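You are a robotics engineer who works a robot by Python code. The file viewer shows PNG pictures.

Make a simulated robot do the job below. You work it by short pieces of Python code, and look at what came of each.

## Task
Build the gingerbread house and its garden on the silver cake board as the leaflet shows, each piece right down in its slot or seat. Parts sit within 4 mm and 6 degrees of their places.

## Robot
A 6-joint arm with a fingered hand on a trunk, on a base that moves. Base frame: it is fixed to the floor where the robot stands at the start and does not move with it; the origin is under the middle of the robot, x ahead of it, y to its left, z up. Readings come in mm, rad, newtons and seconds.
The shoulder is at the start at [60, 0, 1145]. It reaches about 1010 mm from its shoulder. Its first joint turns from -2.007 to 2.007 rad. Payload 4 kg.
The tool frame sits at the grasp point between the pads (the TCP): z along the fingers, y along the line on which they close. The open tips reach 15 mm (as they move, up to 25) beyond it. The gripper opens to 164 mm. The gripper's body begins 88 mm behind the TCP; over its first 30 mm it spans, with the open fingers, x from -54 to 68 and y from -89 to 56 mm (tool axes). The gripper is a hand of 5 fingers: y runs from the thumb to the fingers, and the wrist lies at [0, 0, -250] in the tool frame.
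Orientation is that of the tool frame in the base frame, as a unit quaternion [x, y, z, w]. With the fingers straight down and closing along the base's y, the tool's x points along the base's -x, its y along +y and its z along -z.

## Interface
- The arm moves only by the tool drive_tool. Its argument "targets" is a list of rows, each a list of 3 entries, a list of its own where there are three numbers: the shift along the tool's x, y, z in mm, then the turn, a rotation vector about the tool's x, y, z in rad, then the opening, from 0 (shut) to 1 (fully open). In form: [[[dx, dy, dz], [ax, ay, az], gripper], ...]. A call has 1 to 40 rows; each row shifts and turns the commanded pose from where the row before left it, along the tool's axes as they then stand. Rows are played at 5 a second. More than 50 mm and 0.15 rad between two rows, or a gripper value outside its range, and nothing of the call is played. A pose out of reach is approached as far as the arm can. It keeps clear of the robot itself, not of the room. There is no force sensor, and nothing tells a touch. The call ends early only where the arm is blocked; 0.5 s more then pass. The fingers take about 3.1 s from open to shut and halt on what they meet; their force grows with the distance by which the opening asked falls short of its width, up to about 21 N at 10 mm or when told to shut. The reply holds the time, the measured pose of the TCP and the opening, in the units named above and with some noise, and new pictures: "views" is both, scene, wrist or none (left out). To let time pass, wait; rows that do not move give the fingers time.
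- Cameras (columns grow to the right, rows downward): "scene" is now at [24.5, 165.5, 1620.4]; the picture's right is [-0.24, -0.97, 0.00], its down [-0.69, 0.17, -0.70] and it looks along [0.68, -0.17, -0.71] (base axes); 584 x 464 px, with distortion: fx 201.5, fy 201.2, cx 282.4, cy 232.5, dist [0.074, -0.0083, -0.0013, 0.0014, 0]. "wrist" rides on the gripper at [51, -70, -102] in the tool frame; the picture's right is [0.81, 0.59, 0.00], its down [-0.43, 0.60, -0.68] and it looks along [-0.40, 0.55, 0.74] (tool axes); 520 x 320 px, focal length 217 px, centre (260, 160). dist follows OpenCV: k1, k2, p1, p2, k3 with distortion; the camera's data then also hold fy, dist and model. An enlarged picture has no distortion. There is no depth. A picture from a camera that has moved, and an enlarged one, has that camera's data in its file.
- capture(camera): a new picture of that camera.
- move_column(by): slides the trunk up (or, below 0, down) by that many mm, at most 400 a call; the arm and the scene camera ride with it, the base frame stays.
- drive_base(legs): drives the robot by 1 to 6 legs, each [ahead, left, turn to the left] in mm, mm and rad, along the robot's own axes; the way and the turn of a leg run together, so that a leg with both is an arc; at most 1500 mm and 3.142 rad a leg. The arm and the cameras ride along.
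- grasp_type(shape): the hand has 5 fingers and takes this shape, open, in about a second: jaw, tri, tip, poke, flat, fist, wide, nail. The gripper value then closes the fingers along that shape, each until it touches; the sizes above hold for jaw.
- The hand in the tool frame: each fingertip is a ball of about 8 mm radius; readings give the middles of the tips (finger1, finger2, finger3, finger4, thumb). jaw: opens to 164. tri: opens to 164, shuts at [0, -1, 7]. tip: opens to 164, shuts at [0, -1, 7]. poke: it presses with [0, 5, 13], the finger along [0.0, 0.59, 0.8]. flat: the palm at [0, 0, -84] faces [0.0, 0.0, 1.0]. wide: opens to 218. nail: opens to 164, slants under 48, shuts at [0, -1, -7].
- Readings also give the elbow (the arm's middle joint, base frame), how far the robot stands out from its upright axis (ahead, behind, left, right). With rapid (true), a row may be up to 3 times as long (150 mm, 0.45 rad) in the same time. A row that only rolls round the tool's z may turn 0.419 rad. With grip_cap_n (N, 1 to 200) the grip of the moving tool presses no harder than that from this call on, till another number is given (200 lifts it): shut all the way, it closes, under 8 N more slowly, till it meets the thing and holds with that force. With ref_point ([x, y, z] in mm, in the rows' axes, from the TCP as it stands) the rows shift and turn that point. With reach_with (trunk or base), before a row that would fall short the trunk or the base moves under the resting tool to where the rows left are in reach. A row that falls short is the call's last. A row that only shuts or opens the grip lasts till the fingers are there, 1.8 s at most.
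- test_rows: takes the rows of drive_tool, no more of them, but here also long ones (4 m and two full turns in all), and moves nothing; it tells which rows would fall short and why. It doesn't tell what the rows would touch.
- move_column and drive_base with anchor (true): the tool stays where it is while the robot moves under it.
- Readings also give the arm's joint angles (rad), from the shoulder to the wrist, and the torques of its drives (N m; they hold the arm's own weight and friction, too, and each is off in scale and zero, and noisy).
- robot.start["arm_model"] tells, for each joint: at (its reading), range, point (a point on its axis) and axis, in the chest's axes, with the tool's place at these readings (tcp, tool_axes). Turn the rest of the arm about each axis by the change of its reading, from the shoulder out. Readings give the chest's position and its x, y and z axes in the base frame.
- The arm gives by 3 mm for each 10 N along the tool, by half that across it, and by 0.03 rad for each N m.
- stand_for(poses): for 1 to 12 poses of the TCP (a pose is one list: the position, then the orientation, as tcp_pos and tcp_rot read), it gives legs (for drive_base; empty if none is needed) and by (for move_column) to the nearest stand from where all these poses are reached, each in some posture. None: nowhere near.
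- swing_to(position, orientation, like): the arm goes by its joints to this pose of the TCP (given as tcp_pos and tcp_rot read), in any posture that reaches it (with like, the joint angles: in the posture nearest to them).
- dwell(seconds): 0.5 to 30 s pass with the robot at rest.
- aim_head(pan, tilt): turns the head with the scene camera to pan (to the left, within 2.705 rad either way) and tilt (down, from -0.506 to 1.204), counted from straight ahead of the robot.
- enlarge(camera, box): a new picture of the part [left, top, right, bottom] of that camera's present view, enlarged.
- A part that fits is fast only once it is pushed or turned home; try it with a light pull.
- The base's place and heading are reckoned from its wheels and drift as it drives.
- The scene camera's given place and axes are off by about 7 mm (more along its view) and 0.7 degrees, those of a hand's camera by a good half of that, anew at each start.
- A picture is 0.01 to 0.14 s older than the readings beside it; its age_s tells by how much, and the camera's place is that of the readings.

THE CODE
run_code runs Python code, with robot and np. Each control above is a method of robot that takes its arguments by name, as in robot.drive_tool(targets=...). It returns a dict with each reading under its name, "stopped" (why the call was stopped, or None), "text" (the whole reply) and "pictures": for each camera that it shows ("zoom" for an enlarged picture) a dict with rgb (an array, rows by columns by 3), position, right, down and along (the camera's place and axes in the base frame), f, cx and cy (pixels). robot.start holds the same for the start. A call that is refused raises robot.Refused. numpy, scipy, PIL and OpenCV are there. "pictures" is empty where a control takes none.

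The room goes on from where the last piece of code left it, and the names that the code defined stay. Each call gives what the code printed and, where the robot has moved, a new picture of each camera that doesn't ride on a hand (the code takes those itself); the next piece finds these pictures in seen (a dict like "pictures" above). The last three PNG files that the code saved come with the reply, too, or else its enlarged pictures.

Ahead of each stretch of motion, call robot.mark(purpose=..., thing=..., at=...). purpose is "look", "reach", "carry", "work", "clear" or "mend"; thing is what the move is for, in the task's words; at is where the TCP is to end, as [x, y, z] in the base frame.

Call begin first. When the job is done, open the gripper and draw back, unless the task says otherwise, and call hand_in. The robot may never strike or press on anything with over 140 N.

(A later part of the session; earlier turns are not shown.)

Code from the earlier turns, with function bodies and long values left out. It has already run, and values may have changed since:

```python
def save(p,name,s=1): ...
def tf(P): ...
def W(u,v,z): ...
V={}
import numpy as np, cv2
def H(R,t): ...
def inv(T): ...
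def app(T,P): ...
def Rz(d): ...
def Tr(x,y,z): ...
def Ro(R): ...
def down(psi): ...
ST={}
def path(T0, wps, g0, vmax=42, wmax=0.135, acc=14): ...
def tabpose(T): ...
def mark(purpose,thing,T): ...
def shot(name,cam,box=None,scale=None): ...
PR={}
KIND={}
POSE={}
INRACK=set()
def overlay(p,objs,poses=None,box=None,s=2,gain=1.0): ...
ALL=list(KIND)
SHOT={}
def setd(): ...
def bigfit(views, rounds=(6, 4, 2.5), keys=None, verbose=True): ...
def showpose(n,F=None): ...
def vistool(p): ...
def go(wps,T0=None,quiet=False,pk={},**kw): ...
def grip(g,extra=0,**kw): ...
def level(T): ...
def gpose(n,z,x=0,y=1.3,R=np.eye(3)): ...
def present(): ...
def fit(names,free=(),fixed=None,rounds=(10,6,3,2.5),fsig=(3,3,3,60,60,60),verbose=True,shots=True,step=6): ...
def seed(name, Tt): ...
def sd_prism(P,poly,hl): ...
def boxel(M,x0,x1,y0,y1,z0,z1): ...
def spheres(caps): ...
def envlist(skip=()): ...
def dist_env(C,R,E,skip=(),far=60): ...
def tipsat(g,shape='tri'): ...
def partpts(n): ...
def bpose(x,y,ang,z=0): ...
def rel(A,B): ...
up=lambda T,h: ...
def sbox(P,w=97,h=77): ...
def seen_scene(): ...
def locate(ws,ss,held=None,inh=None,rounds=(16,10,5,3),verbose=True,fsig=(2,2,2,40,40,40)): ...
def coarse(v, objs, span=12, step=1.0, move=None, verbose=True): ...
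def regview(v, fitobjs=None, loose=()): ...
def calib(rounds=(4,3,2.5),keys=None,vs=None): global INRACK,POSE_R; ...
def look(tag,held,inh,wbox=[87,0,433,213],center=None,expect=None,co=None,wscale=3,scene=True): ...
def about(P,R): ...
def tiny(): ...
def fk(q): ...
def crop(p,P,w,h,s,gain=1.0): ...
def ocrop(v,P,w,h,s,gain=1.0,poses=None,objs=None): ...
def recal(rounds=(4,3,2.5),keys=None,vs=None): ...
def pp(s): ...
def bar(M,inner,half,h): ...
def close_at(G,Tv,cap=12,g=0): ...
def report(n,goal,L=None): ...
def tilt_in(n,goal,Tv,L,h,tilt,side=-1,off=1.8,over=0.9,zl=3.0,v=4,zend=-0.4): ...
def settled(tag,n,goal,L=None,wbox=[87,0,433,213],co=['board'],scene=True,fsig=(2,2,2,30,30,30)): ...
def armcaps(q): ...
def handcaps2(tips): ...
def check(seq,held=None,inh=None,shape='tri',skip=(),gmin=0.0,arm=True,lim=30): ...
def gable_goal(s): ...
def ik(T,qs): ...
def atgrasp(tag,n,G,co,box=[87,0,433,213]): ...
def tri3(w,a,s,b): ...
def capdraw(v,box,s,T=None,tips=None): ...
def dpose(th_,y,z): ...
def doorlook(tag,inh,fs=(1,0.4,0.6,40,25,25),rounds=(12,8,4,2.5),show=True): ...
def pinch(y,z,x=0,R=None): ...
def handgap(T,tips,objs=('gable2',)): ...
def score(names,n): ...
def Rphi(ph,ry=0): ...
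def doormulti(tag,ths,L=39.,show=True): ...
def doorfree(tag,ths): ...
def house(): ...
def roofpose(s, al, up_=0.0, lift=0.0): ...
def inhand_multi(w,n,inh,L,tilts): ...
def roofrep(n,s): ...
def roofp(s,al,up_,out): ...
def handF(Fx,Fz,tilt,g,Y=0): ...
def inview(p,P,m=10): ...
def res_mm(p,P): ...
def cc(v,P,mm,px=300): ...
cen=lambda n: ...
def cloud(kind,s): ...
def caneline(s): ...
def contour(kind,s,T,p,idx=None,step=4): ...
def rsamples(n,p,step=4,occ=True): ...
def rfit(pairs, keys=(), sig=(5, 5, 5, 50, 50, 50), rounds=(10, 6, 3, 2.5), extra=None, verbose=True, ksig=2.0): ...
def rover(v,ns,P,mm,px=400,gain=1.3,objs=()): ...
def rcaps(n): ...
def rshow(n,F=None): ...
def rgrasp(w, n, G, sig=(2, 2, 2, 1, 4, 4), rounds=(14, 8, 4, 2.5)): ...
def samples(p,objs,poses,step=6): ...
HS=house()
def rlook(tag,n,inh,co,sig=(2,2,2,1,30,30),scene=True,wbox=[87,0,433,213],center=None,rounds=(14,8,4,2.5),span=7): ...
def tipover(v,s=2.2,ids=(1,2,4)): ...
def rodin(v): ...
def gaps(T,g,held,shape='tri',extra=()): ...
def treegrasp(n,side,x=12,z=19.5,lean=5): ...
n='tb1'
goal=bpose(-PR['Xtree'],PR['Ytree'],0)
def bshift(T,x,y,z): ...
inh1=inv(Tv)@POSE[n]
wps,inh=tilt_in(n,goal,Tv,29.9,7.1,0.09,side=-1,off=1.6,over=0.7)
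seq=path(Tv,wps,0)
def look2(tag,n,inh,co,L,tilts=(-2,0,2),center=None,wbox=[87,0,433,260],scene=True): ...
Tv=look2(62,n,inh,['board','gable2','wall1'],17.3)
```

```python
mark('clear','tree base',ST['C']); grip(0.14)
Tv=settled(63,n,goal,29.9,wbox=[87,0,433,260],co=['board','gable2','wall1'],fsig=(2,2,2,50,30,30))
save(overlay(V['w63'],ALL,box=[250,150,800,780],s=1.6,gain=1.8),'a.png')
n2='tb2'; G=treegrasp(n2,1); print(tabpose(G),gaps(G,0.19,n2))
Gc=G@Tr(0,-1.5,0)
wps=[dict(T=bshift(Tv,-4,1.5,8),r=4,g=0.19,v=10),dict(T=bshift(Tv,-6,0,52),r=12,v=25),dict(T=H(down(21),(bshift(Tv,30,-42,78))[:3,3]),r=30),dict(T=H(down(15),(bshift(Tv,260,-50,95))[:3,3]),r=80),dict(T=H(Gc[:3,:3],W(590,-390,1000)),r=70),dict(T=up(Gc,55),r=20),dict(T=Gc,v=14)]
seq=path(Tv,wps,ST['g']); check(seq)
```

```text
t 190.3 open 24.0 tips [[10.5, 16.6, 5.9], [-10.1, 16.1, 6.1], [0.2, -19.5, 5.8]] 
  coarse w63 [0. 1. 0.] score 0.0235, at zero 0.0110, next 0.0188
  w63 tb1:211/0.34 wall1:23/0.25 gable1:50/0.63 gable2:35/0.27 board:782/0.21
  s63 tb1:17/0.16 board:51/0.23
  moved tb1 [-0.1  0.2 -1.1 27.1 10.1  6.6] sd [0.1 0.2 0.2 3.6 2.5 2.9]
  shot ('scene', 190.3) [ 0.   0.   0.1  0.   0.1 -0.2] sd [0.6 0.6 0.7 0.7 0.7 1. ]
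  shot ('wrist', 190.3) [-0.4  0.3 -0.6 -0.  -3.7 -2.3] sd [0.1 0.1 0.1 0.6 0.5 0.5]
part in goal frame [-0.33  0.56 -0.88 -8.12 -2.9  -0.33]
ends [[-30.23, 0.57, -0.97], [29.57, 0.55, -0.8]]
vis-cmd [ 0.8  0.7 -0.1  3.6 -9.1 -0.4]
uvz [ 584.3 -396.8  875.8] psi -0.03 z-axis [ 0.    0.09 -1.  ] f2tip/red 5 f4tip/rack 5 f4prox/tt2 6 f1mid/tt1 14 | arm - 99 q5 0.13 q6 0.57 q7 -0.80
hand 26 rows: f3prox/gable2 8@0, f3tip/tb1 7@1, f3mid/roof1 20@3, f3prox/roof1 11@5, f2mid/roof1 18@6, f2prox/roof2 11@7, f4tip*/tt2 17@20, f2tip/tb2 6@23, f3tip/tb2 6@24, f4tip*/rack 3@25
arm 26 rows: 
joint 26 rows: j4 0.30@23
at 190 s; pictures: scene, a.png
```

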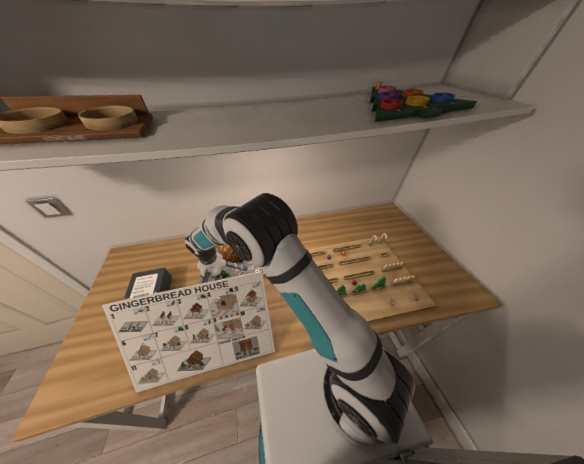

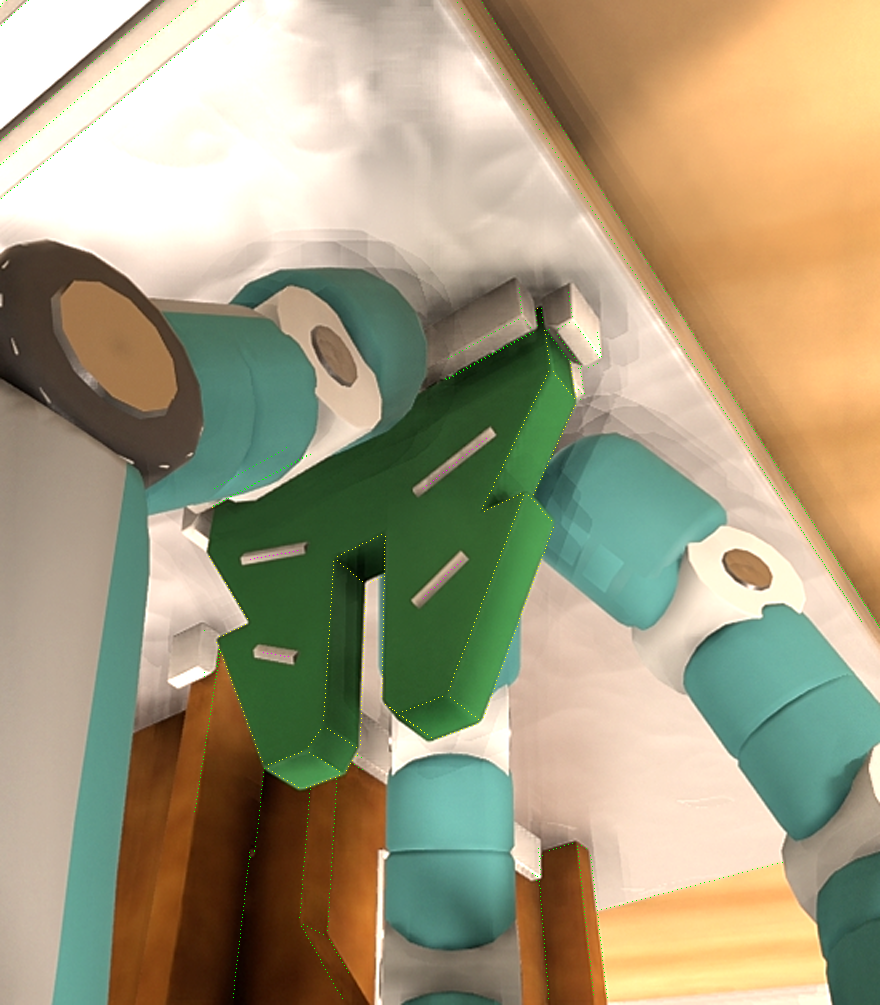

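```python
n='tb2'; G=treegrasp(n,1,x=12.5,z=20.5,lean=3); print(gaps(G,0.19,n))
Gc=G@Tr(0,-2,0)
wps=[dict(T=bshift(Tv,-4,1.5,8),r=4,g=0.19,v=10),dict(T=bshift(Tv,-6,0,52),r=12,v=25),dict(T=H(down(21),(bshift(Tv,20,-52,72))[:3,3]),r=30),dict(T=H(down(15),(bshift(Tv,260,-62,92))[:3,3]),r=80),dict(T=H(Gc[:3,:3],W(586,-392,1000)),r=70,g=0.2),dict(T=up(Gc,55),r=20),dict(T=Gc,v=14)]
seq=path(Tv,wps,ST['g']); check(seq)
mark('reach','tree base',G); go(wps,T0=Tv)
Tv=atgrasp(64,n,G,[n],box=[87,0,433,260])
save(overlay(V['w64'],ALL,s=1,gain=1.3),'a.png')
```

```text
f2tip/red 5 f4prox/tt2 7 f4tip/rack 10 f1mid/tt1 13 | arm - 99 q5 0.08 q6 0.54 q7 -0.75
hand 26 rows: f3prox/gable2 8@0, f3tip/tb1 7@1, f3prox/roof1 21@5, f3prox/roof2 24@6, f2prox/roof2 20@7, f4tip*/tt2 19@20, f2tip/tb2 6@23, f3tip/tb2 6@24, f2tip/red 6@25
arm 26 rows: 
joint 26 rows: j4 0.28@23
t 196.6 26 rows; uvz [ 582.1 -396.5  871.8] psi -0.03 z-axis [-0.    0.06 -1.  ] err [ 0.3 -0.3  5.1  3.6  3.6  0.1] open 33.9 chest z 1144.5
  coarse w64 [ 1. -1. -2.] score 0.0195, at zero 0.0047, next 0.0127
  w64 tt1:114/0.31 tb2:208/0.57 tt2:24/0.21
  shot ('wrist', 196.6) [ 0.3  0.1 -1.2 -1.5  3.6  1.8] sd [0.1 0.2 0.1 1.5 1.1 0.7]
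grasp offset [ 0.6 -2.3  5.  -1.8  6.9 -0.9]
at 197 s; pictures: scene, a.png
```

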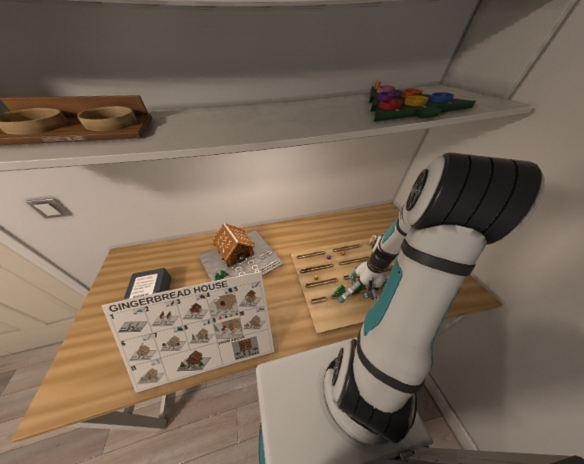

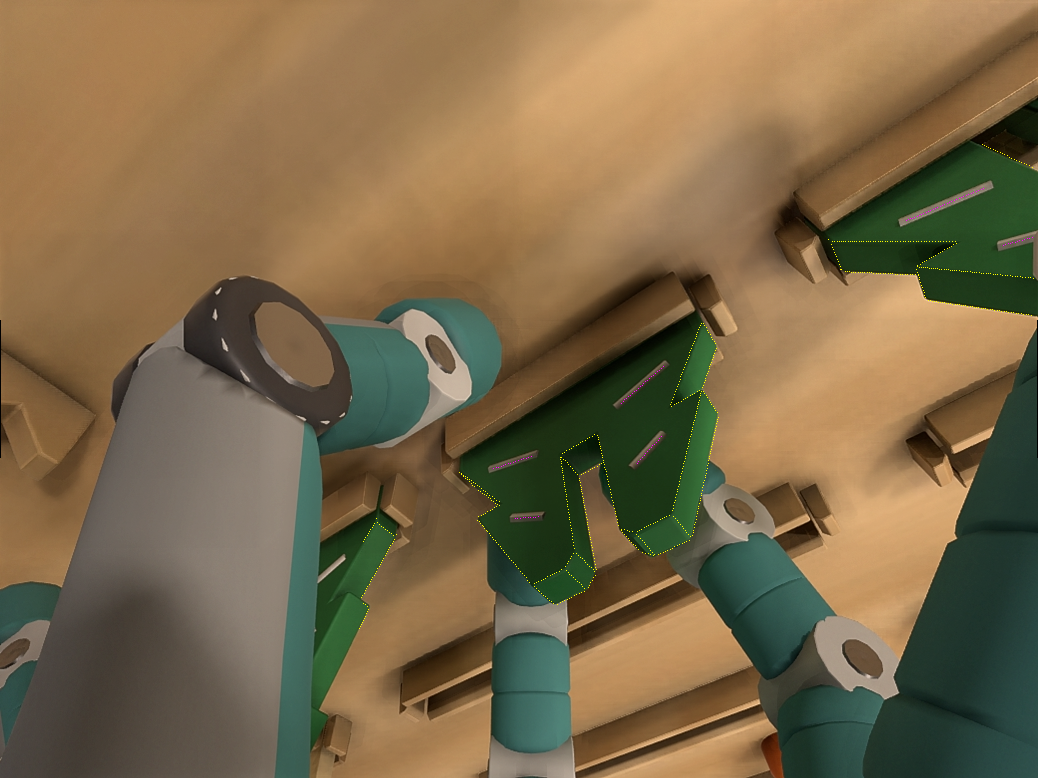

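```python
close_at(G,Tv,cap=10)
if tf(POSE[n][:3,0])[1]>0: POSE[n]=POSE[n]@Ro(Rz(180))
inh=inv(G)@POSE[n]; INRACK.discard(n)
goal=bpose(PR['Xtree'],PR['Ytree'],0,-0.5); Tg=goal@inv(inh); print(tabpose(Tg))
wps=[dict(T=up(G,16),r=6,v=8),dict(T=Tr(*W(0,4,98))@G,r=35,v=28),dict(T=H(down(12),W(700,-250,975)),r=80),dict(T=bshift(Tg,12,-14,36),r=18,v=35),dict(T=up(Tg,13.5),v=12)]
seq=path(ST['C'],wps,0); check(seq,held=n,inh=inh,lim=35)
```

```text
t 198.5 open 2.9 tips [[6.3, 8.0, 7.3], [-5.9, 7.9, 8.2], [0.6, -10.7, 6.7]] 
uvz [858.5 -59.  885. ] psi 21.60 z-axis [-0.02  0.05 -1.  ]
hand 20 rows: f4prox*/tt2 7@0, f4mid*/tt2 12@2, f4tip*/tt2 16@3, f2prox/gable2 12@19
arm 20 rows: 
joint 20 rows: j4 0.28@2
part 20 rows: rack 7@0, tt1 30@2, board 6@19
at 198 s; pictures: scene
```

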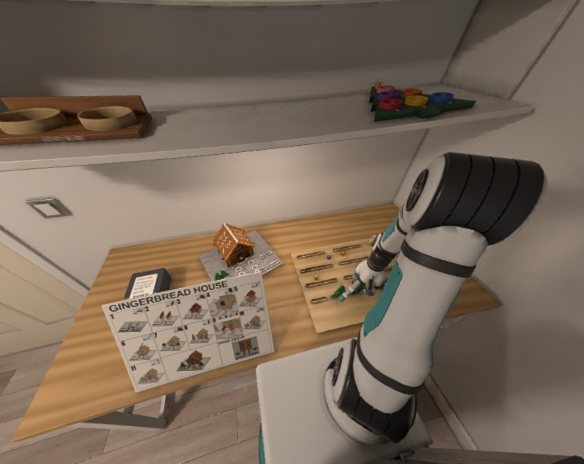

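```python
shot('w65','wrist',[87,0,433,260],3); seed('w65',G); fit(['w65'],fixed=['tt1','tt2'],rounds=(12,8,4,2.5))
i1=inhand_multi('w65',n,inh,20.5,(-4,-2,0,2,4)); POSE[n]=vistool(V['w65'])@i1
print('pinch point in tool',app(i1,[12.5,0,20.5]).round(1), 'vis',rel(G,vistool(V['w65'])).round(1))
save(overlay(V['w65'],ALL,box=[250,150,900,780],s=1.5,gain=1.5),'a.png')
```

```text
w65 tt1:102/0.27
  shot ('wrist', 198.5) [ 1.8  0.5 -1.  -1.   0.9  0. ] sd [0.5 0.3 0.5 2.4 3.8 3.4]
  in hand [np.float64(0.52), np.float64(0.51), np.float64(0.29), np.float64(0.27), np.float64(0.26)] [ 1.3 -0.4 -0.8 83.9 -7.1 -0.2]
pinch point in tool [-1.4 -1.1  7.1] vis [ 1.1 -0.2 -1.5  1.2  4.5 -0.5]
at 198 s; pictures: a.png
```

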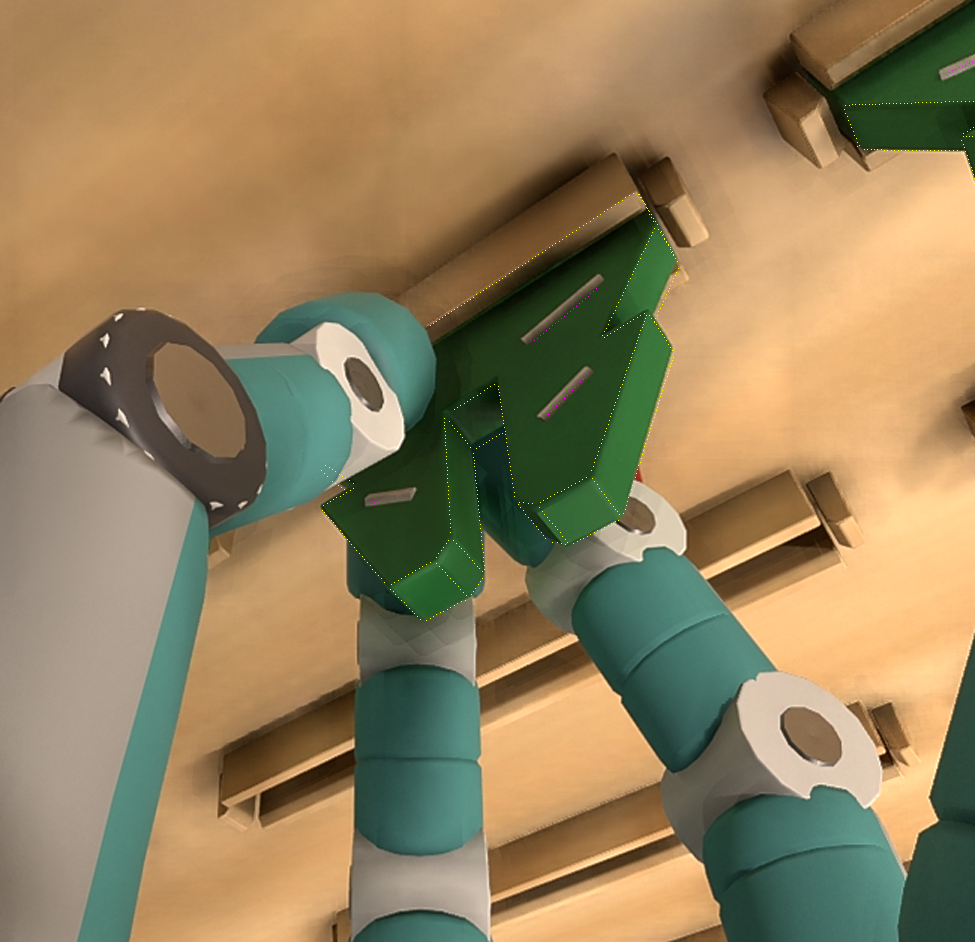

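```python
mark('carry','tree base',Tg); go(wps)
Tv=look2(66,n,i1,['board','gable2','wall2','door'],20.5,tilts=(-6,-4,-2,0,2,4)); report(n,goal,29.9)
print('pinch point in tool',app(inv(Tv)@POSE[n],[12.5,0,20.5]).round(1))
save(overlay(V['w66'],ALL,s=1.1,gain=1.3),'a.png')
```

```text
t 203.5 20 rows; uvz [861.2 -60.7 897.9] psi 21.62 z-axis [-0.02  0.05 -1.  ] err [-2.7  1.8  0.5  4.2  1.9 -0.2] open 2.7 chest z 1144.0
  coarse w66 [ 1. -1. -1.] score 0.0213, at zero 0.0127, next 0.0173
  in hand [np.float64(0.79), np.float64(0.78), np.float64(0.78), np.float64(0.78), np.float64(0.78), np.float64(0.77)] [ -0.2  -0.    1.2 -65.8   9.1 -13. ]
  w66 tb2:235/0.22 wall2:13/0.32 gable2:49/0.32 board:526/0.35
  s66 tb2:19/0.34 wall1:19/0.12 wall2:22/0.26 gable1:6/0.20 gable2:42/0.22 roof1:202/0.09 roof2:166/0.22 tb1:22/0.22 door:30/0.57 board:354/0.16
  moved tb2 [ 0.   0.  -0.1 -1.   0.9  0.2] sd [0.1 0.1 0.1 2.  2.1 2.1]
  shot ('scene', 203.5) [ 0.  -0.1 -0.  -0.1 -0.   0.1] sd [0.5 0.5 0.3 0.5 0.6 0.4]
  shot ('wrist', 203.5) [ 1.   0.6 -2.3  2.2 -0.7 -4.2] sd [0.2 0.1 0.1 0.9 1.2 0.6]
vis-cmd [ 0.   1.9 -0.5  4.8 -0.8  1. ] vis-read [ 2.7  0.1 -1.   0.6 -2.7  1.2]
part in goal frame [  1.14   1.73  14.27  12.1    2.3  -13.47]
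ends [[-28.76, 2.13, 14.34], [31.04, 1.33, 14.2]]
pinch point in tool [-1.1 -1.3  6.2]
at 204 s; pictures: scene, a.png
```

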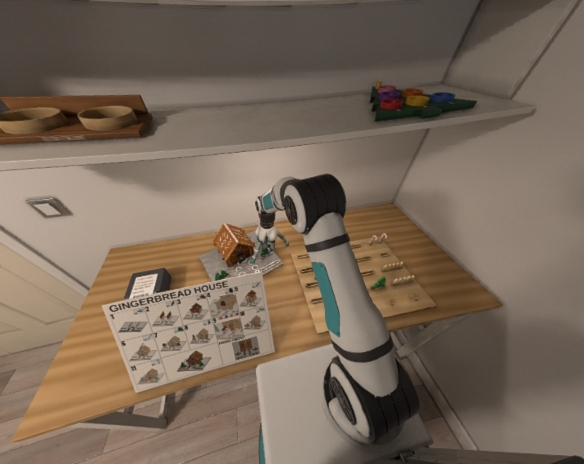

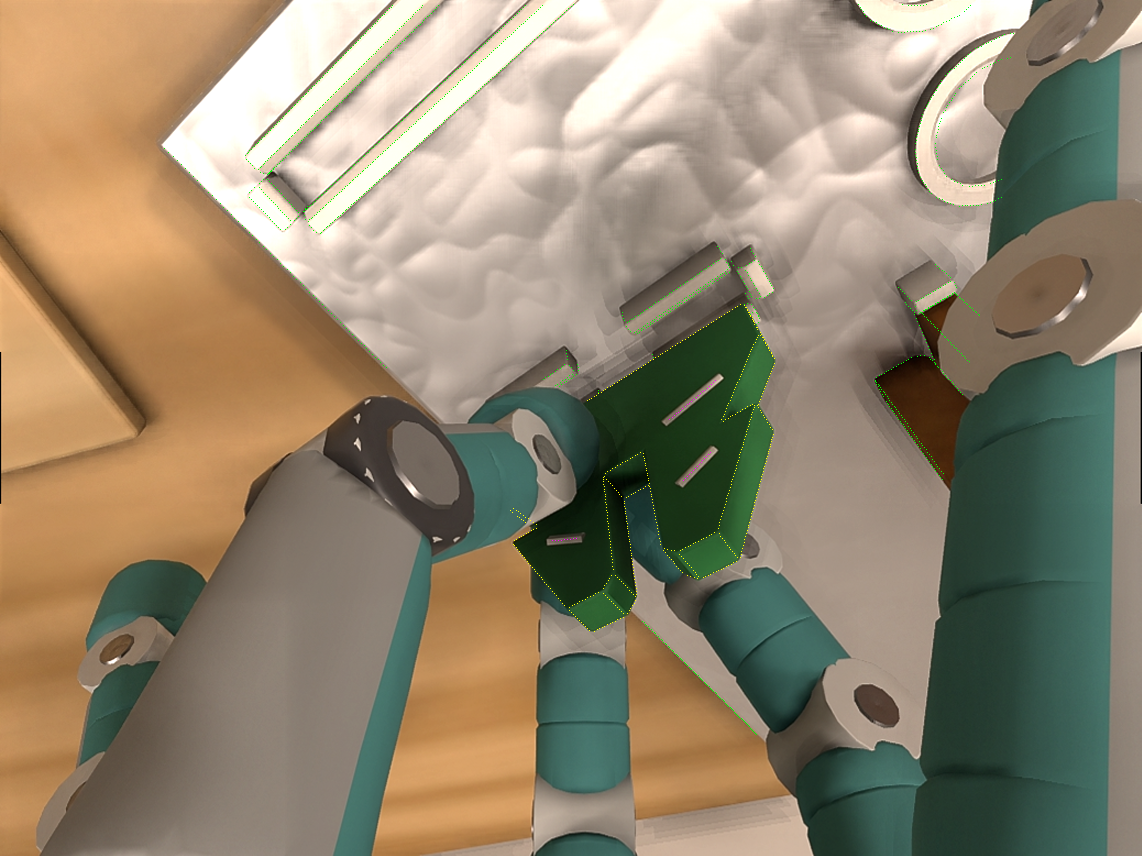

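```python
wps,inh=tilt_in(n,goal,Tv,29.9,7.6,0.09,side=1,off=1.6,over=0.7)
seq=path(Tv,wps,0); check(seq,held=n,inh=inh); print(gaps(wps[-1]['T'],0.13,n))
go(wps,T0=Tv)
Tv=look2(67,n,inh,['board','gable2','wall2','door'],20.5); report(n,goal,29.9)
save(overlay(V['w67'],ALL,box=[250,100,900,700],s=1.5,gain=1.3),'a.png')
```

```text
hand 14 rows: f2prox/gable2 12@0, f3tip/board 4@13
arm 14 rows: 
joint 14 rows: 
part 14 rows: board 0@6
f2prox/gable2 5 f3tip/board 6 | arm shelf2 74 q5 0.06 q6 0.87 q7 -0.26
t 206.8 14 rows; uvz [858.  -59.1 884.2] psi 22.40 z-axis [-0.03  0.05 -1.  ] err [-0.8 -1.2  0.2 -3.2  6.6 -1.6] open 3.1 chest z 1144.0
  coarse w67 [ 1.  1. -1.] score 0.0246, at zero 0.0128, next 0.0166
  in hand [np.float64(0.77), np.float64(0.77), np.float64(0.76)] [-0.1  0.3  0.1 38.  -3.7  2.3]
  w67 tb2:211/0.26 gable2:26/0.48 board:571/0.31
  s67 tb2:17/0.20 wall1:19/0.15 wall2:25/0.31 gable1:6/0.23 gable2:46/0.18 roof1:198/0.10 roof2:167/0.22 tb1:21/0.25 door:30/0.42 board:342/0.16
  moved tb2 [-0.  -0.   0.   0.4 -0.1  0.2] sd [0.1 0.1 0.2 2.  2.4 2.3]
  shot ('scene', 206.8) [ 0.  -0.1 -0.1 -0.1  0.   0.2] sd [0.5 0.5 0.3 0.5 0.6 0.4]
  shot ('wrist', 206.8) [-0.7  0.2 -1.2  2.8 -2.  -2.4] sd [0.2 0.1 0.1 0.8 1.1 0.6]
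vis-cmd [-0.3 -1.4 -0.8 -1.4  4.6 -2.4] vis-read [ 0.5 -0.2 -1.   1.8 -2.  -0.9]
part in goal frame [ 0.56 -0.3   0.6  39.71  0.91  4.69]
ends [[-29.34, -0.44, 0.63], [30.46, -0.16, 0.58]]
at 207 s; pictures: scene, a.png
```

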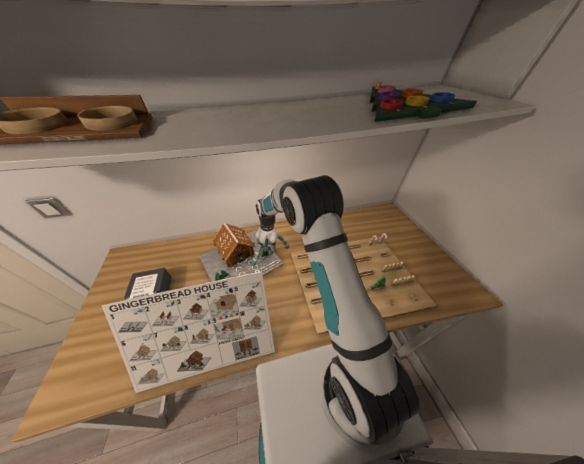

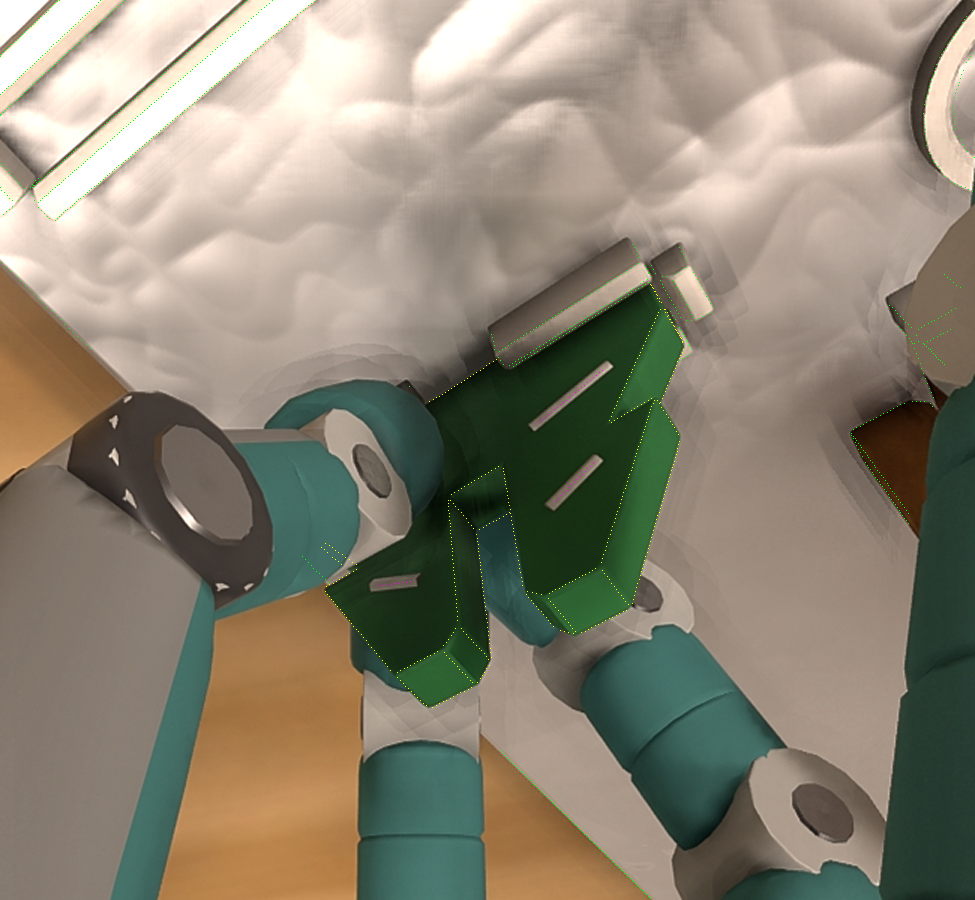

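```python
mark('clear','tree base',ST['C']); grip(0.14)
Tv=settled(68,n,goal,29.9,wbox=[87,0,433,260],co=['board','gable2','wall2'],fsig=(2,2,2,50,30,30))
save(overlay(V['w68'],ALL,box=[250,100,900,700],s=1.3,gain=1.3),'a.png')
def topgoal(b,side):
    F=level(POSE[b]); F[2,3]=POSE['board'][2,3]-0.5
    if F[:3,0]@HS[:3,0]<0: F=F@Ro(Rz(180))
    return F@Ro(Rz(90*side))
for t_,b,side in (('tt1','tb1',-1),('tt2','tb2',1)):
    G=treegrasp(t_,0,x=0,z=66,lean=0); F=level(POSE[t_]); F=F@Ro(Rz(180)) if tf(F[:3,0])[1]>0 else F
    T=topgoal(b,side)@inv(F)@G; print(tabpose(G),gaps(G,0.2,t_)); print(tabpose(T),gaps(T,0.0,t_),'||',gaps(T,0.15,t_))
```

```text
t 208.5 open 24.5 tips [[11.6, 14.4, 7.8], [-10.9, 16.2, 5.0], [0.3, -20.0, 5.6]] 
  coarse w68 [ 1.  1. -1.] score 0.0243, at zero 0.0134, next 0.0150
  w68 tb2:218/0.26 wall2:41/0.25 gable2:80/0.46 board:695/0.29
  s68 tb2:14/0.25 wall1:19/0.15 wall2:19/0.31 gable1:6/0.13 gable2:41/0.20 roof1:215/0.11 roof2:167/0.24 tb1:28/0.26 door:29/0.48 board:325/0.16
  moved tb2 [ -0.    0.2  -0.2 -42.4   1.5   1.7] sd [0.1 0.1 0.1 1.9 1.7 2.1]
  shot ('scene', 208.5) [-0.  -0.1 -0.1 -0.2  0.   0.1] sd [0.5 0.5 0.3 0.5 0.6 0.4]
  shot ('wrist', 208.5) [-0.8 -0.  -1.1  2.4 -1.2 -0.9] sd [0.1 0.1 0.  0.6 0.8 0.4]
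part in goal frame [ 0.54 -0.06  0.46 -2.71  2.31  6.4 ]
ends [[-29.35, -0.25, 0.53], [30.44, 0.13, 0.39]]
vis-cmd [-0.2 -1.6 -0.1 -1.8  6.  -1.8]
uvz [ 584.4 -299.5  922.4] psi -0.05 z-axis [ 0.  0. -1.]  | arm - 99 q5 0.00 q6 0.58 q7 -0.41
uvz [771.6 160.3 930.5] psi -68.42 z-axis [ 0.  0. -1.] thtip/tb1 4 f2mid/roof1 9 | arm - 99 q5 -0.00 q6 0.91 q7 1.78 || f2mid/roof1 1 thtip/tb1 5 | arm - 99 q5 -0.00 q6 0.91 q7 1.78
uvz [ 584.4 -469.   922.3] psi -0.00 z-axis [ 0.  0. -1.]  | arm - 99 q5 0.00 q6 0.66 q7 -0.78
uvz [853.  -47.1 930.5] psi 111.96 z-axis [ 0.  0. -1.] thtip/tb2 3 f3mid/roof2 9 | arm shelf2 66 q5 0.00 q6 0.90 q7 -1.75 || f3mid/roof2 1 thtip/tb2 4 | arm shelf2 66 q5 0.00 q6 0.90 q7 -1.75
at 208 s; pictures: scene, a.png
```

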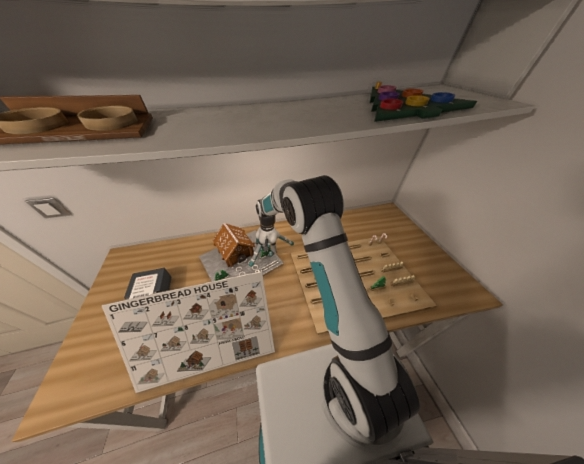

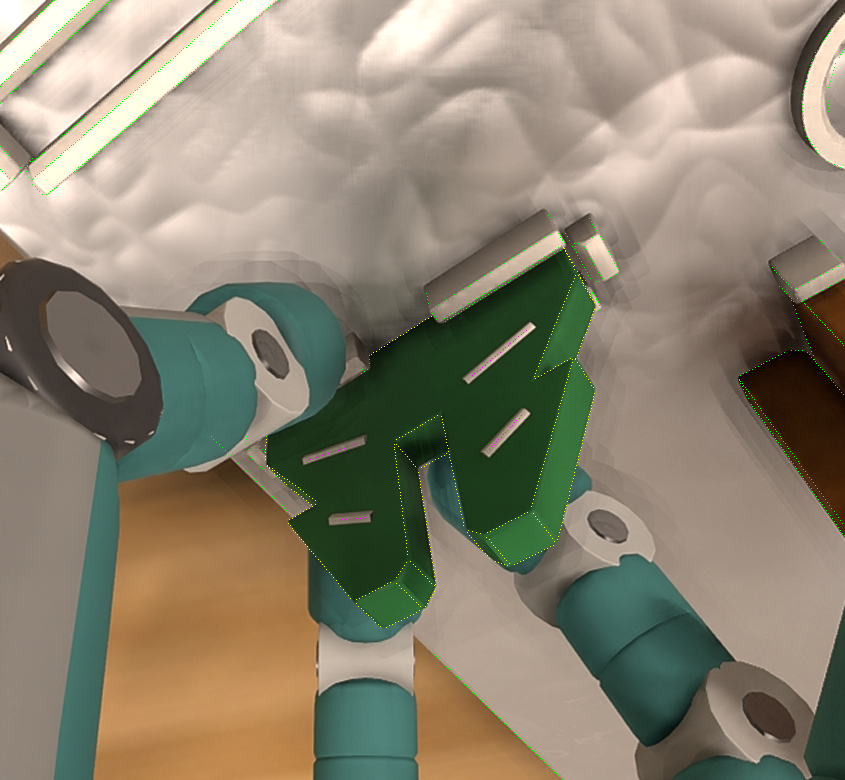

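```python
for t_,b,side in (('tt1','tb1',-1),('tt2','tb2',1)):
  for lean in (8,14):
    G=treegrasp(t_,-side,x=0,z=66,lean=lean); F=level(POSE[t_]); F=F@Ro(Rz(180)) if tf(F[:3,0])[1]>0 else F
    T=topgoal(b,side)@inv(F)@G; print(lean,gaps(G,0.2,t_)); print('   ',gaps(T,0.0,t_),'||',gaps(T,0.11,t_))
n='tt1'; G=treegrasp(n,1,x=0,z=66,lean=12); Gc=G@Tr(0,-1.0,-1.5)
wps=[dict(T=bshift(Tv,4,1,8),r=4,g=0.19,v=10),dict(T=bshift(Tv,6,0,52),r=14,v=25),dict(T=H(down(16),(bshift(Tv,50,-45,95))[:3,3]),r=40),dict(T=H(Gc[:3,:3],W(592,-298,995)),r=60,g=0.22),dict(T=up(Gc,35),r=15),dict(T=Gc,v=14)]
seq=path(Tv,wps,ST['g']); check(seq)
```

```text
8  | arm - 99 q5 0.20 q6 0.66 q7 -0.67
    f3tip/tb1 3 f2mid/roof1 11 | arm - 99 q5 -0.05 q6 0.71 q7 1.83 || thtip/tb1 4 f2mid/roof1 5 | arm - 99 q5 -0.05 q6 0.71 q7 1.83
14  | arm - 99 q5 0.31 q6 0.73 q7 -0.81
    f3tip/tb1 2 f2mid/roof1 12 | arm leaflet 85 q5 -0.11 q6 0.56 q7 1.89 || f3tip/tb1 3 f2mid/roof1 6 | arm leaflet 85 q5 -0.11 q6 0.56 q7 1.89
8  | arm - 99 q5 -0.20 q6 0.55 q7 -0.55
    f2tip/tb2 2 f3mid/roof2 11 | arm shelf2 78 q5 0.04 q6 0.70 q7 -1.79 || thtip/tb2 3 f3mid/roof2 5 | arm shelf2 78 q5 0.04 q6 0.70 q7 -1.79
14  | arm - 99 q5 -0.42 q6 0.48 q7 -0.31
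    f2tip/tb2 2 f3mid/roof2 12 | arm shelf2 89 q5 0.09 q6 0.55 q7 -1.84 || f2tip/tb2 2 f3mid/roof2 6 | arm shelf2 89 q5 0.09 q6 0.55 q7 -1.84
hand 17 rows: f2prox/gable2 6@0, f2tip/tb2 7@1, f3tip/tt1 9@16
arm 17 rows: shelf2 53@4
joint 17 rows: j4 0.18@16
at 208 s; pictures: none, as the robot has not moved
```

```python
G=treegrasp(n,1,x=0,z=67,lean=8); Gc=G@Tr(0,-1.0,-2)
wps=[dict(T=bshift(Tv,4,1,8),r=4,g=0.19,v=10),dict(T=bshift(Tv,6,0,52),r=14,v=25),dict(T=H(down(16),(bshift(Tv,50,-45,95))[:3,3]),r=40),dict(T=H(Gc[:3,:3],W(592,-298,990)),r=55,g=0.22),dict(T=up(Gc,35),r=15),dict(T=Gc,v=14)]
seq=path(Tv,wps,ST['g']); check(seq)
mark('reach','tree top',G); go(wps,T0=Tv)
Tv=atgrasp(69,n,G,[n],box=[87,0,433,213])
save(overlay(V['w69'],ALL,s=1,gain=1.3),'a.png')
```

```text
hand 17 rows: f2prox/gable2 6@0, f2tip/tb2 7@1, thtip/tt1 20@13, f3tip/tt1 9@16
arm 17 rows: shelf2 53@4
joint 17 rows: j4 0.16@16
t 212.4 17 rows; uvz [ 582.7 -299.4  926. ] psi -0.27 z-axis [ 0.01  0.14 -0.99] err [ 1.4 -0.7 -0.5 -5.8 -2.1  3.1] open 36.3 chest z 1144.9
  coarse w69 [-2.  0.  2.] score 0.0231, at zero 0.0191, next 0.0209
  w69 tt1:139/0.40
  shot ('wrist', 212.4) [ 0.2 -0.   1.6 -3.   1.8 -2. ] sd [0.4 0.4 0.4 2.7 2.9 2.6]
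grasp offset [ 2.6 -1.8 -1.5 -8.9 -3.5  1. ]
at 212 s; pictures: scene, a.png
```

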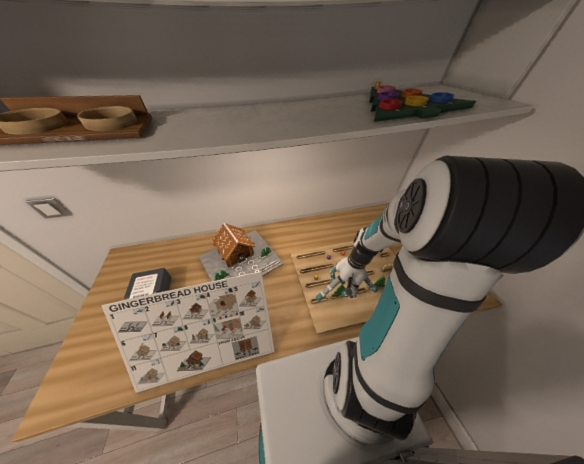

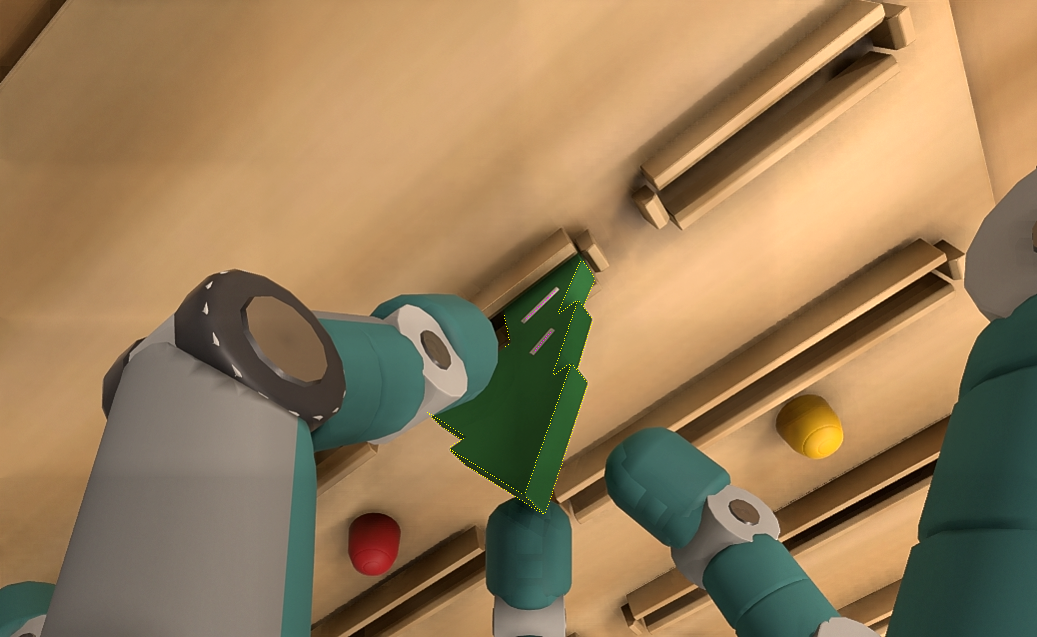

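```python
close_at(G,Tv,cap=10)
if tf(POSE[n][:3,0])[1]>0: POSE[n]=POSE[n]@Ro(Rz(180))
inh=inv(G)@POSE[n]; INRACK.discard(n)
goal=topgoal('tb1',-1); Tg=goal@inv(inh); print(tabpose(Tg))
def turned(T,deg): return about(T[:3,3],Rz(deg))@T
wps=[dict(T=up(G,16),r=6,v=8),dict(T=Tr(*W(10,10,62))@G,r=35,v=28),dict(T=turned(bshift(Tg,290,-65,70),72),r=80),dict(T=turned(bshift(Tg,90,-60,70),62),r=50),dict(T=turned(bshift(Tg,-6,-18,70),12),r=20),dict(T=up(Tg,63),v=20)]
seq=path(ST['C'],wps,0); check(seq,held=n,inh=inh,lim=45)
shot('w70','wrist',[87,0,433,213],3); seed('w70',G)
i1=inhand_multi('w70',n,inh,67,(-4,-2,0,2,4)); POSE[n]=vistool(V['w70'])@i1
print('pinch point in tool',app(i1,[0,0,67]).round(1))
save(overlay(V['w70'],ALL,box=[300,150,800,600],s=2,gain=1.5),'a.png')
```

```text
t 214.7 open 3.0 tips [[6.6, 6.8, 7.5], [-5.5, 7.3, 7.6], [0.2, -10.9, 6.3]] 
uvz [770.7 159.9 931.5] psi -68.42 z-axis [ 0.13  0.05 -0.99]
hand 27 rows: f2mid/roof1 44@15
arm 27 rows: shelf2 59@11
joint 27 rows: j4 0.16@0
part 27 rows: rack 7@0, tb1 9@26
  in hand [np.float64(0.79), np.float64(0.79), np.float64(0.79), np.float64(0.79), np.float64(0.79)] [-0.2 -0.9 -0.2 14.7  3.2  2.7]
pinch point in tool [ 0.2 -1.6  6.7]
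at 215 s; pictures: scene, a.png
```

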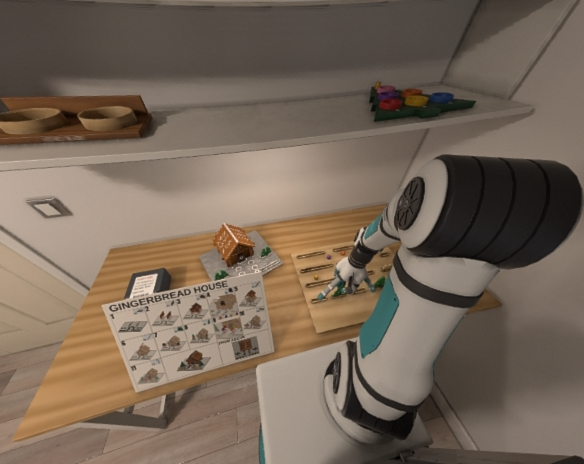

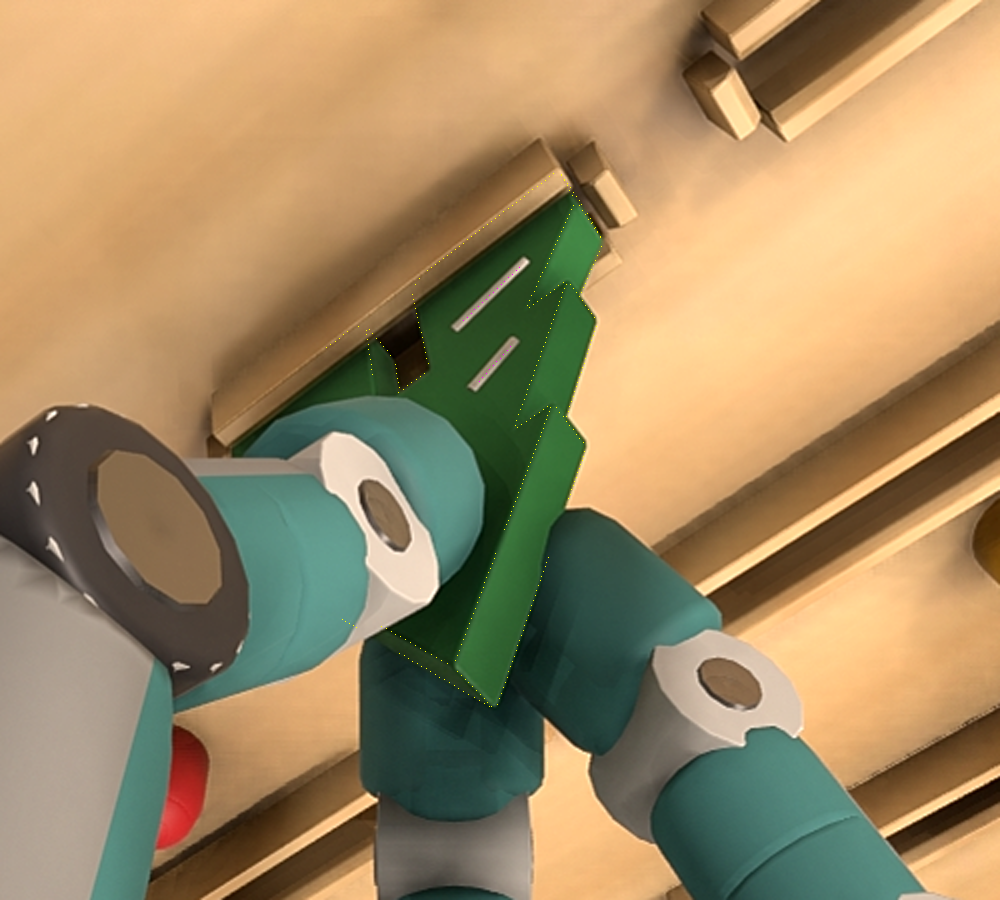

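```python
mark('carry','tree top',Tg); go(wps)
Tv=look2(71,n,i1,['board','gable2','wall1','roof1','tb1'],67,tilts=(-4,-2,0,2,4),wbox=[87,0,433,213],center=app(goal,[0,0,70])); report(n,goal,29.9)
print('pinch point in tool',app(inv(Tv)@POSE[n],[0,0,67]).round(1))
save(overlay(V['w71'],ALL,s=1.1,gain=1.5),'a.png'); save(overlay(V['s71'],ALL,s=1.6,gain=1.3),'b.png')
```

```text
t 220.5 27 rows; uvz [770.5 158.2 993.1] psi -68.80 z-axis [ 0.12  0.05 -0.99] err [-1.   1.6  1.2 -0.  -5.4  6.6] open 3.3 chest z 1143.5
  coarse w71 [-1.  0. -1.] score 0.0239, at zero 0.0160, next 0.0191
  in hand [np.float64(0.79), np.float64(0.79), np.float64(0.79), np.float64(0.79), np.float64(0.31)] [ -0.2  -0.3   0.5   1.2 -48.8  31.5]
  w71 tt1:147/0.43 wall1:76/1.88 gable2:30/0.48 roof1:175/0.18 tb1:77/1.01 board:402/0.35
  s71 tt1:15/0.21 wall1:21/0.22 gable2:23/0.12 roof1:87/0.14 tb1:20/0.27 door:31/0.45 board:250/0.21
  moved tt1 [-0.  -0.1  0.3  1.9 -1.   1.9] sd [0.1 0.1 0.3 2.3 1.7 4.3]
  shot ('scene', 220.5) [-0.1  0.   0.1  0.1  0.1 -0.1] sd [0.5 0.6 0.5 0.6 0.6 0.6]
  shot ('wrist', 220.5) [ 2.8  1.5  0.3  4.8 -4.5 -4.7] sd [0.2 0.1 0.1 0.5 0.8 0.4]
vis-cmd [ 0.   2.5  0.8  6.3 -8.2  4.6] vis-read [ 1.1  0.9 -0.5  6.3 -2.8 -2.1]
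part in goal frame [  3.05   1.81  62.94  10.56 -55.08  32.24]
ends [[-26.79, 0.85, 61.29], [32.89, 2.76, 64.59]]
pinch point in tool [ 0.6 -2.1  6. ]
at 221 s; pictures: scene, a.png, b.png
```

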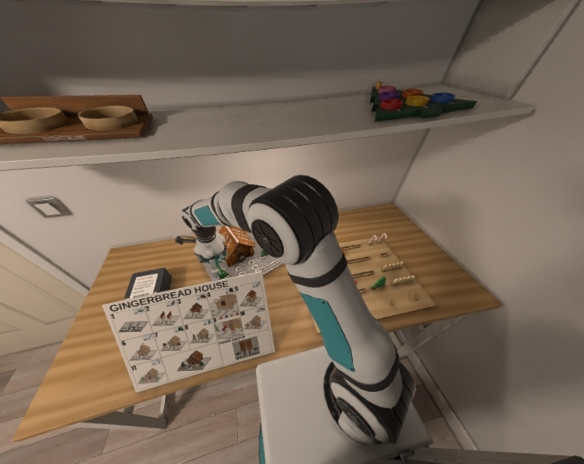

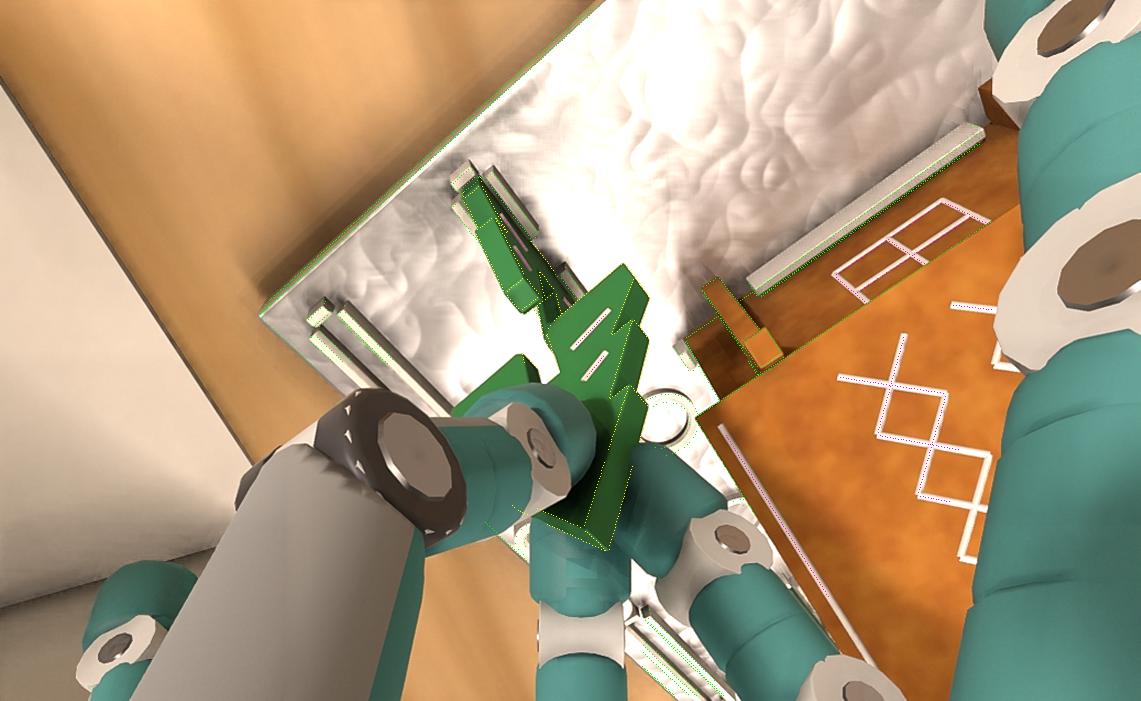

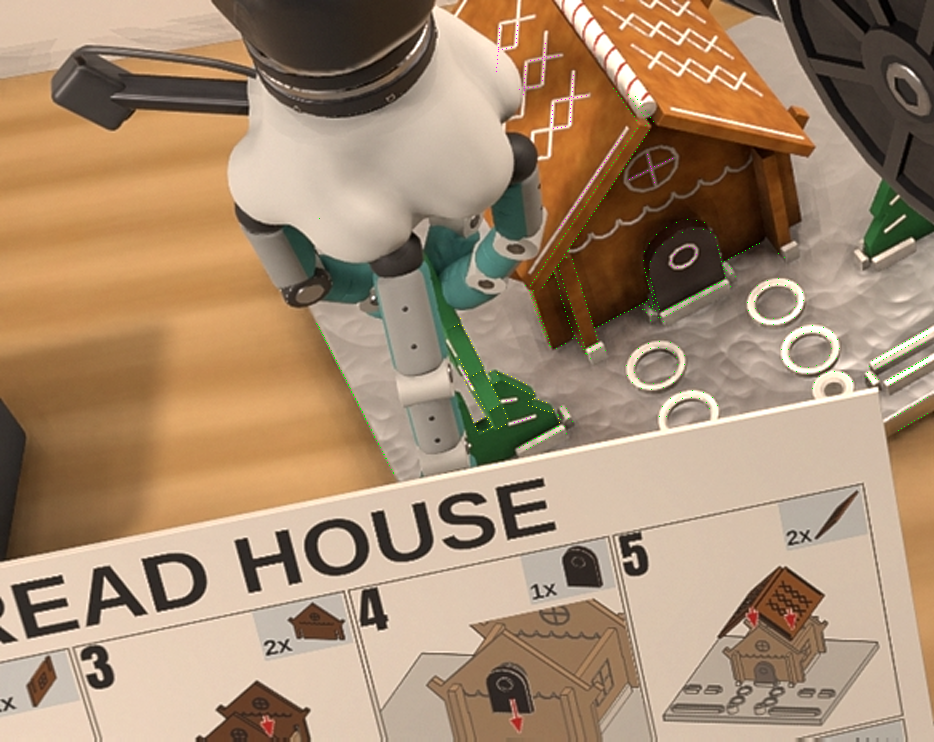

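```python
fit(['w71','s71','w63'],free=['tb1'],rounds=(4,3,2.5),fsig=(1,1,.3,15,3,15)); showpose('tb1',level(POSE['board'])); fit(['w71','s71'],free=[n],rounds=(3,2.5),fsig=(1,1,1,20,20,20)); Tv=vistool(V['w71'])
goal=topgoal('tb1',-1); report(n,goal,29.9); inh=inv(Tv)@POSE[n]; Tg=goal@inv(inh)
wps=[dict(T=up(Tg,59),v=5,r=2),dict(T=up(Tg,32),v=9)]
go(wps,T0=Tv)
Tv=look2(72,n,inh,['board','gable2','wall1','roof1','tb1'],67,tilts=(-1.5,0,1.5),wbox=[87,0,433,213],center=app(goal,[0,0,50])); report(n,goal,29.9)
save(overlay(V['w72'],ALL,box=[300,80,800,560],s=2,gain=1.5),'a.png')
```

```text
w71 tb1:79/0.35 wall1:76/1.93 gable2:30/0.54 roof1:176/0.18 tt1:147/0.46 board:411/0.38
  s71 tb1:19/0.17 wall1:21/0.23 gable2:23/0.13 roof1:87/0.14 tt1:15/0.19 door:31/0.44 board:250/0.21
  w63 tb1:200/0.34 gable1:50/0.59 tt1:35/0.46 board:776/0.22
  moved tb1 [-0.3 -0.2  0.2  2.7 -0.6  4.6] sd [0.1 0.1 0.1 2.  1.6 2. ]
  shot ('scene', 220.5) [-0.1  0.1  0.1  0.1  0.1 -0.2] sd [0.5 0.6 0.5 0.6 0.6 0.6]
  shot ('wrist', 190.3) [-0.3  0.2 -0.6 -0.3 -4.2 -2.9] sd [0.1 0.1 0.  0.6 0.4 0.3]
  shot ('wrist', 220.5) [ 2.8  1.5  0.2  4.5 -4.4 -5.3] sd [0.1 0.1 0.1 0.4 0.4 0.3]
tb1 [-112.28  -94.11   -0.7 ] yaw,rx,ry [ 0.24 -0.31 -0.2 ]
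  w71 tt1:148/0.43 wall1:76/1.87 gable2:31/0.54 roof1:176/0.18 tb1:79/0.36 board:416/0.36
  s71 tt1:15/0.21 wall1:21/0.23 gable2:23/0.12 roof1:87/0.14 tb1:19/0.14 door:31/0.44 board:250/0.22
  moved tt1 [ 0.1 -0.   0.1  0.7 -0.1  0.6] sd [0.1 0.1 0.3 2.2 1.7 4.2]
  shot ('scene', 220.5) [-0.1  0.1  0.1  0.1  0.1 -0.2] sd [0.5 0.6 0.5 0.6 0.6 0.6]
  shot ('wrist', 220.5) [ 2.6  1.5  0.2  4.3 -3.7 -5.2] sd [0.2 0.1 0.1 0.5 0.7 0.3]
part in goal frame [  2.95   2.05  63.03  11.16 -55.19  28.31]
ends [[-26.89, 1.21, 61.38], [32.8, 2.88, 64.69]]
t 222.6 8 rows; uvz [769.1 158.7 961.4] psi -69.86 z-axis [ 0.17  0.08 -0.98] err [-1.2 -0.6  1.2 -2.9 -2.4 -6. ] open 3.2 chest z 1143.5
  coarse w72 [-1. -1. -2.] score 0.0230, at zero 0.0143, next 0.0175
  in hand [np.float64(0.83), np.float64(0.81), np.float64(0.81)] [-0.1 -0.2  0.2  0.1 -5.7 -5.5]
  w72 tt1:139/0.42 wall1:81/1.95 gable2:50/0.36 roof1:118/0.27 tb1:67/0.45 board:399/0.45
  s72 tt1:8/0.64 wall1:11/0.17 gable2:18/0.17 roof1:44/0.13 tb1:18/0.12 door:28/0.45 board:241/0.22
  moved tt1 [ 0.   0.3 -0.2  1.5  1.2 10.3] sd [0.1 0.2 0.4 2.9 2.2 5.2]
  shot ('scene', 222.6) [-0.   0.1  0.   0.  -0.1 -0.3] sd [0.6 0.6 0.5 0.6 0.6 0.7]
  shot ('wrist', 222.6) [ 3.1  0.1 -0.7  0.8 -7.5 -0.3] sd [0.2 0.1 0.1 0.6 0.8 0.4]
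vis-cmd [ 0.2 -0.2  0.3 -1.5 -6.5 -1.9] vis-read [ 1.4  0.4 -0.9  1.4 -4.1  4.1]
part in goal frame [  0.49   0.05  31.7    2.88 -11.19   6.43]
ends [[-29.41, -0.14, 31.36], [30.39, 0.25, 32.03]]
at 223 s; pictures: scene, a.png
```

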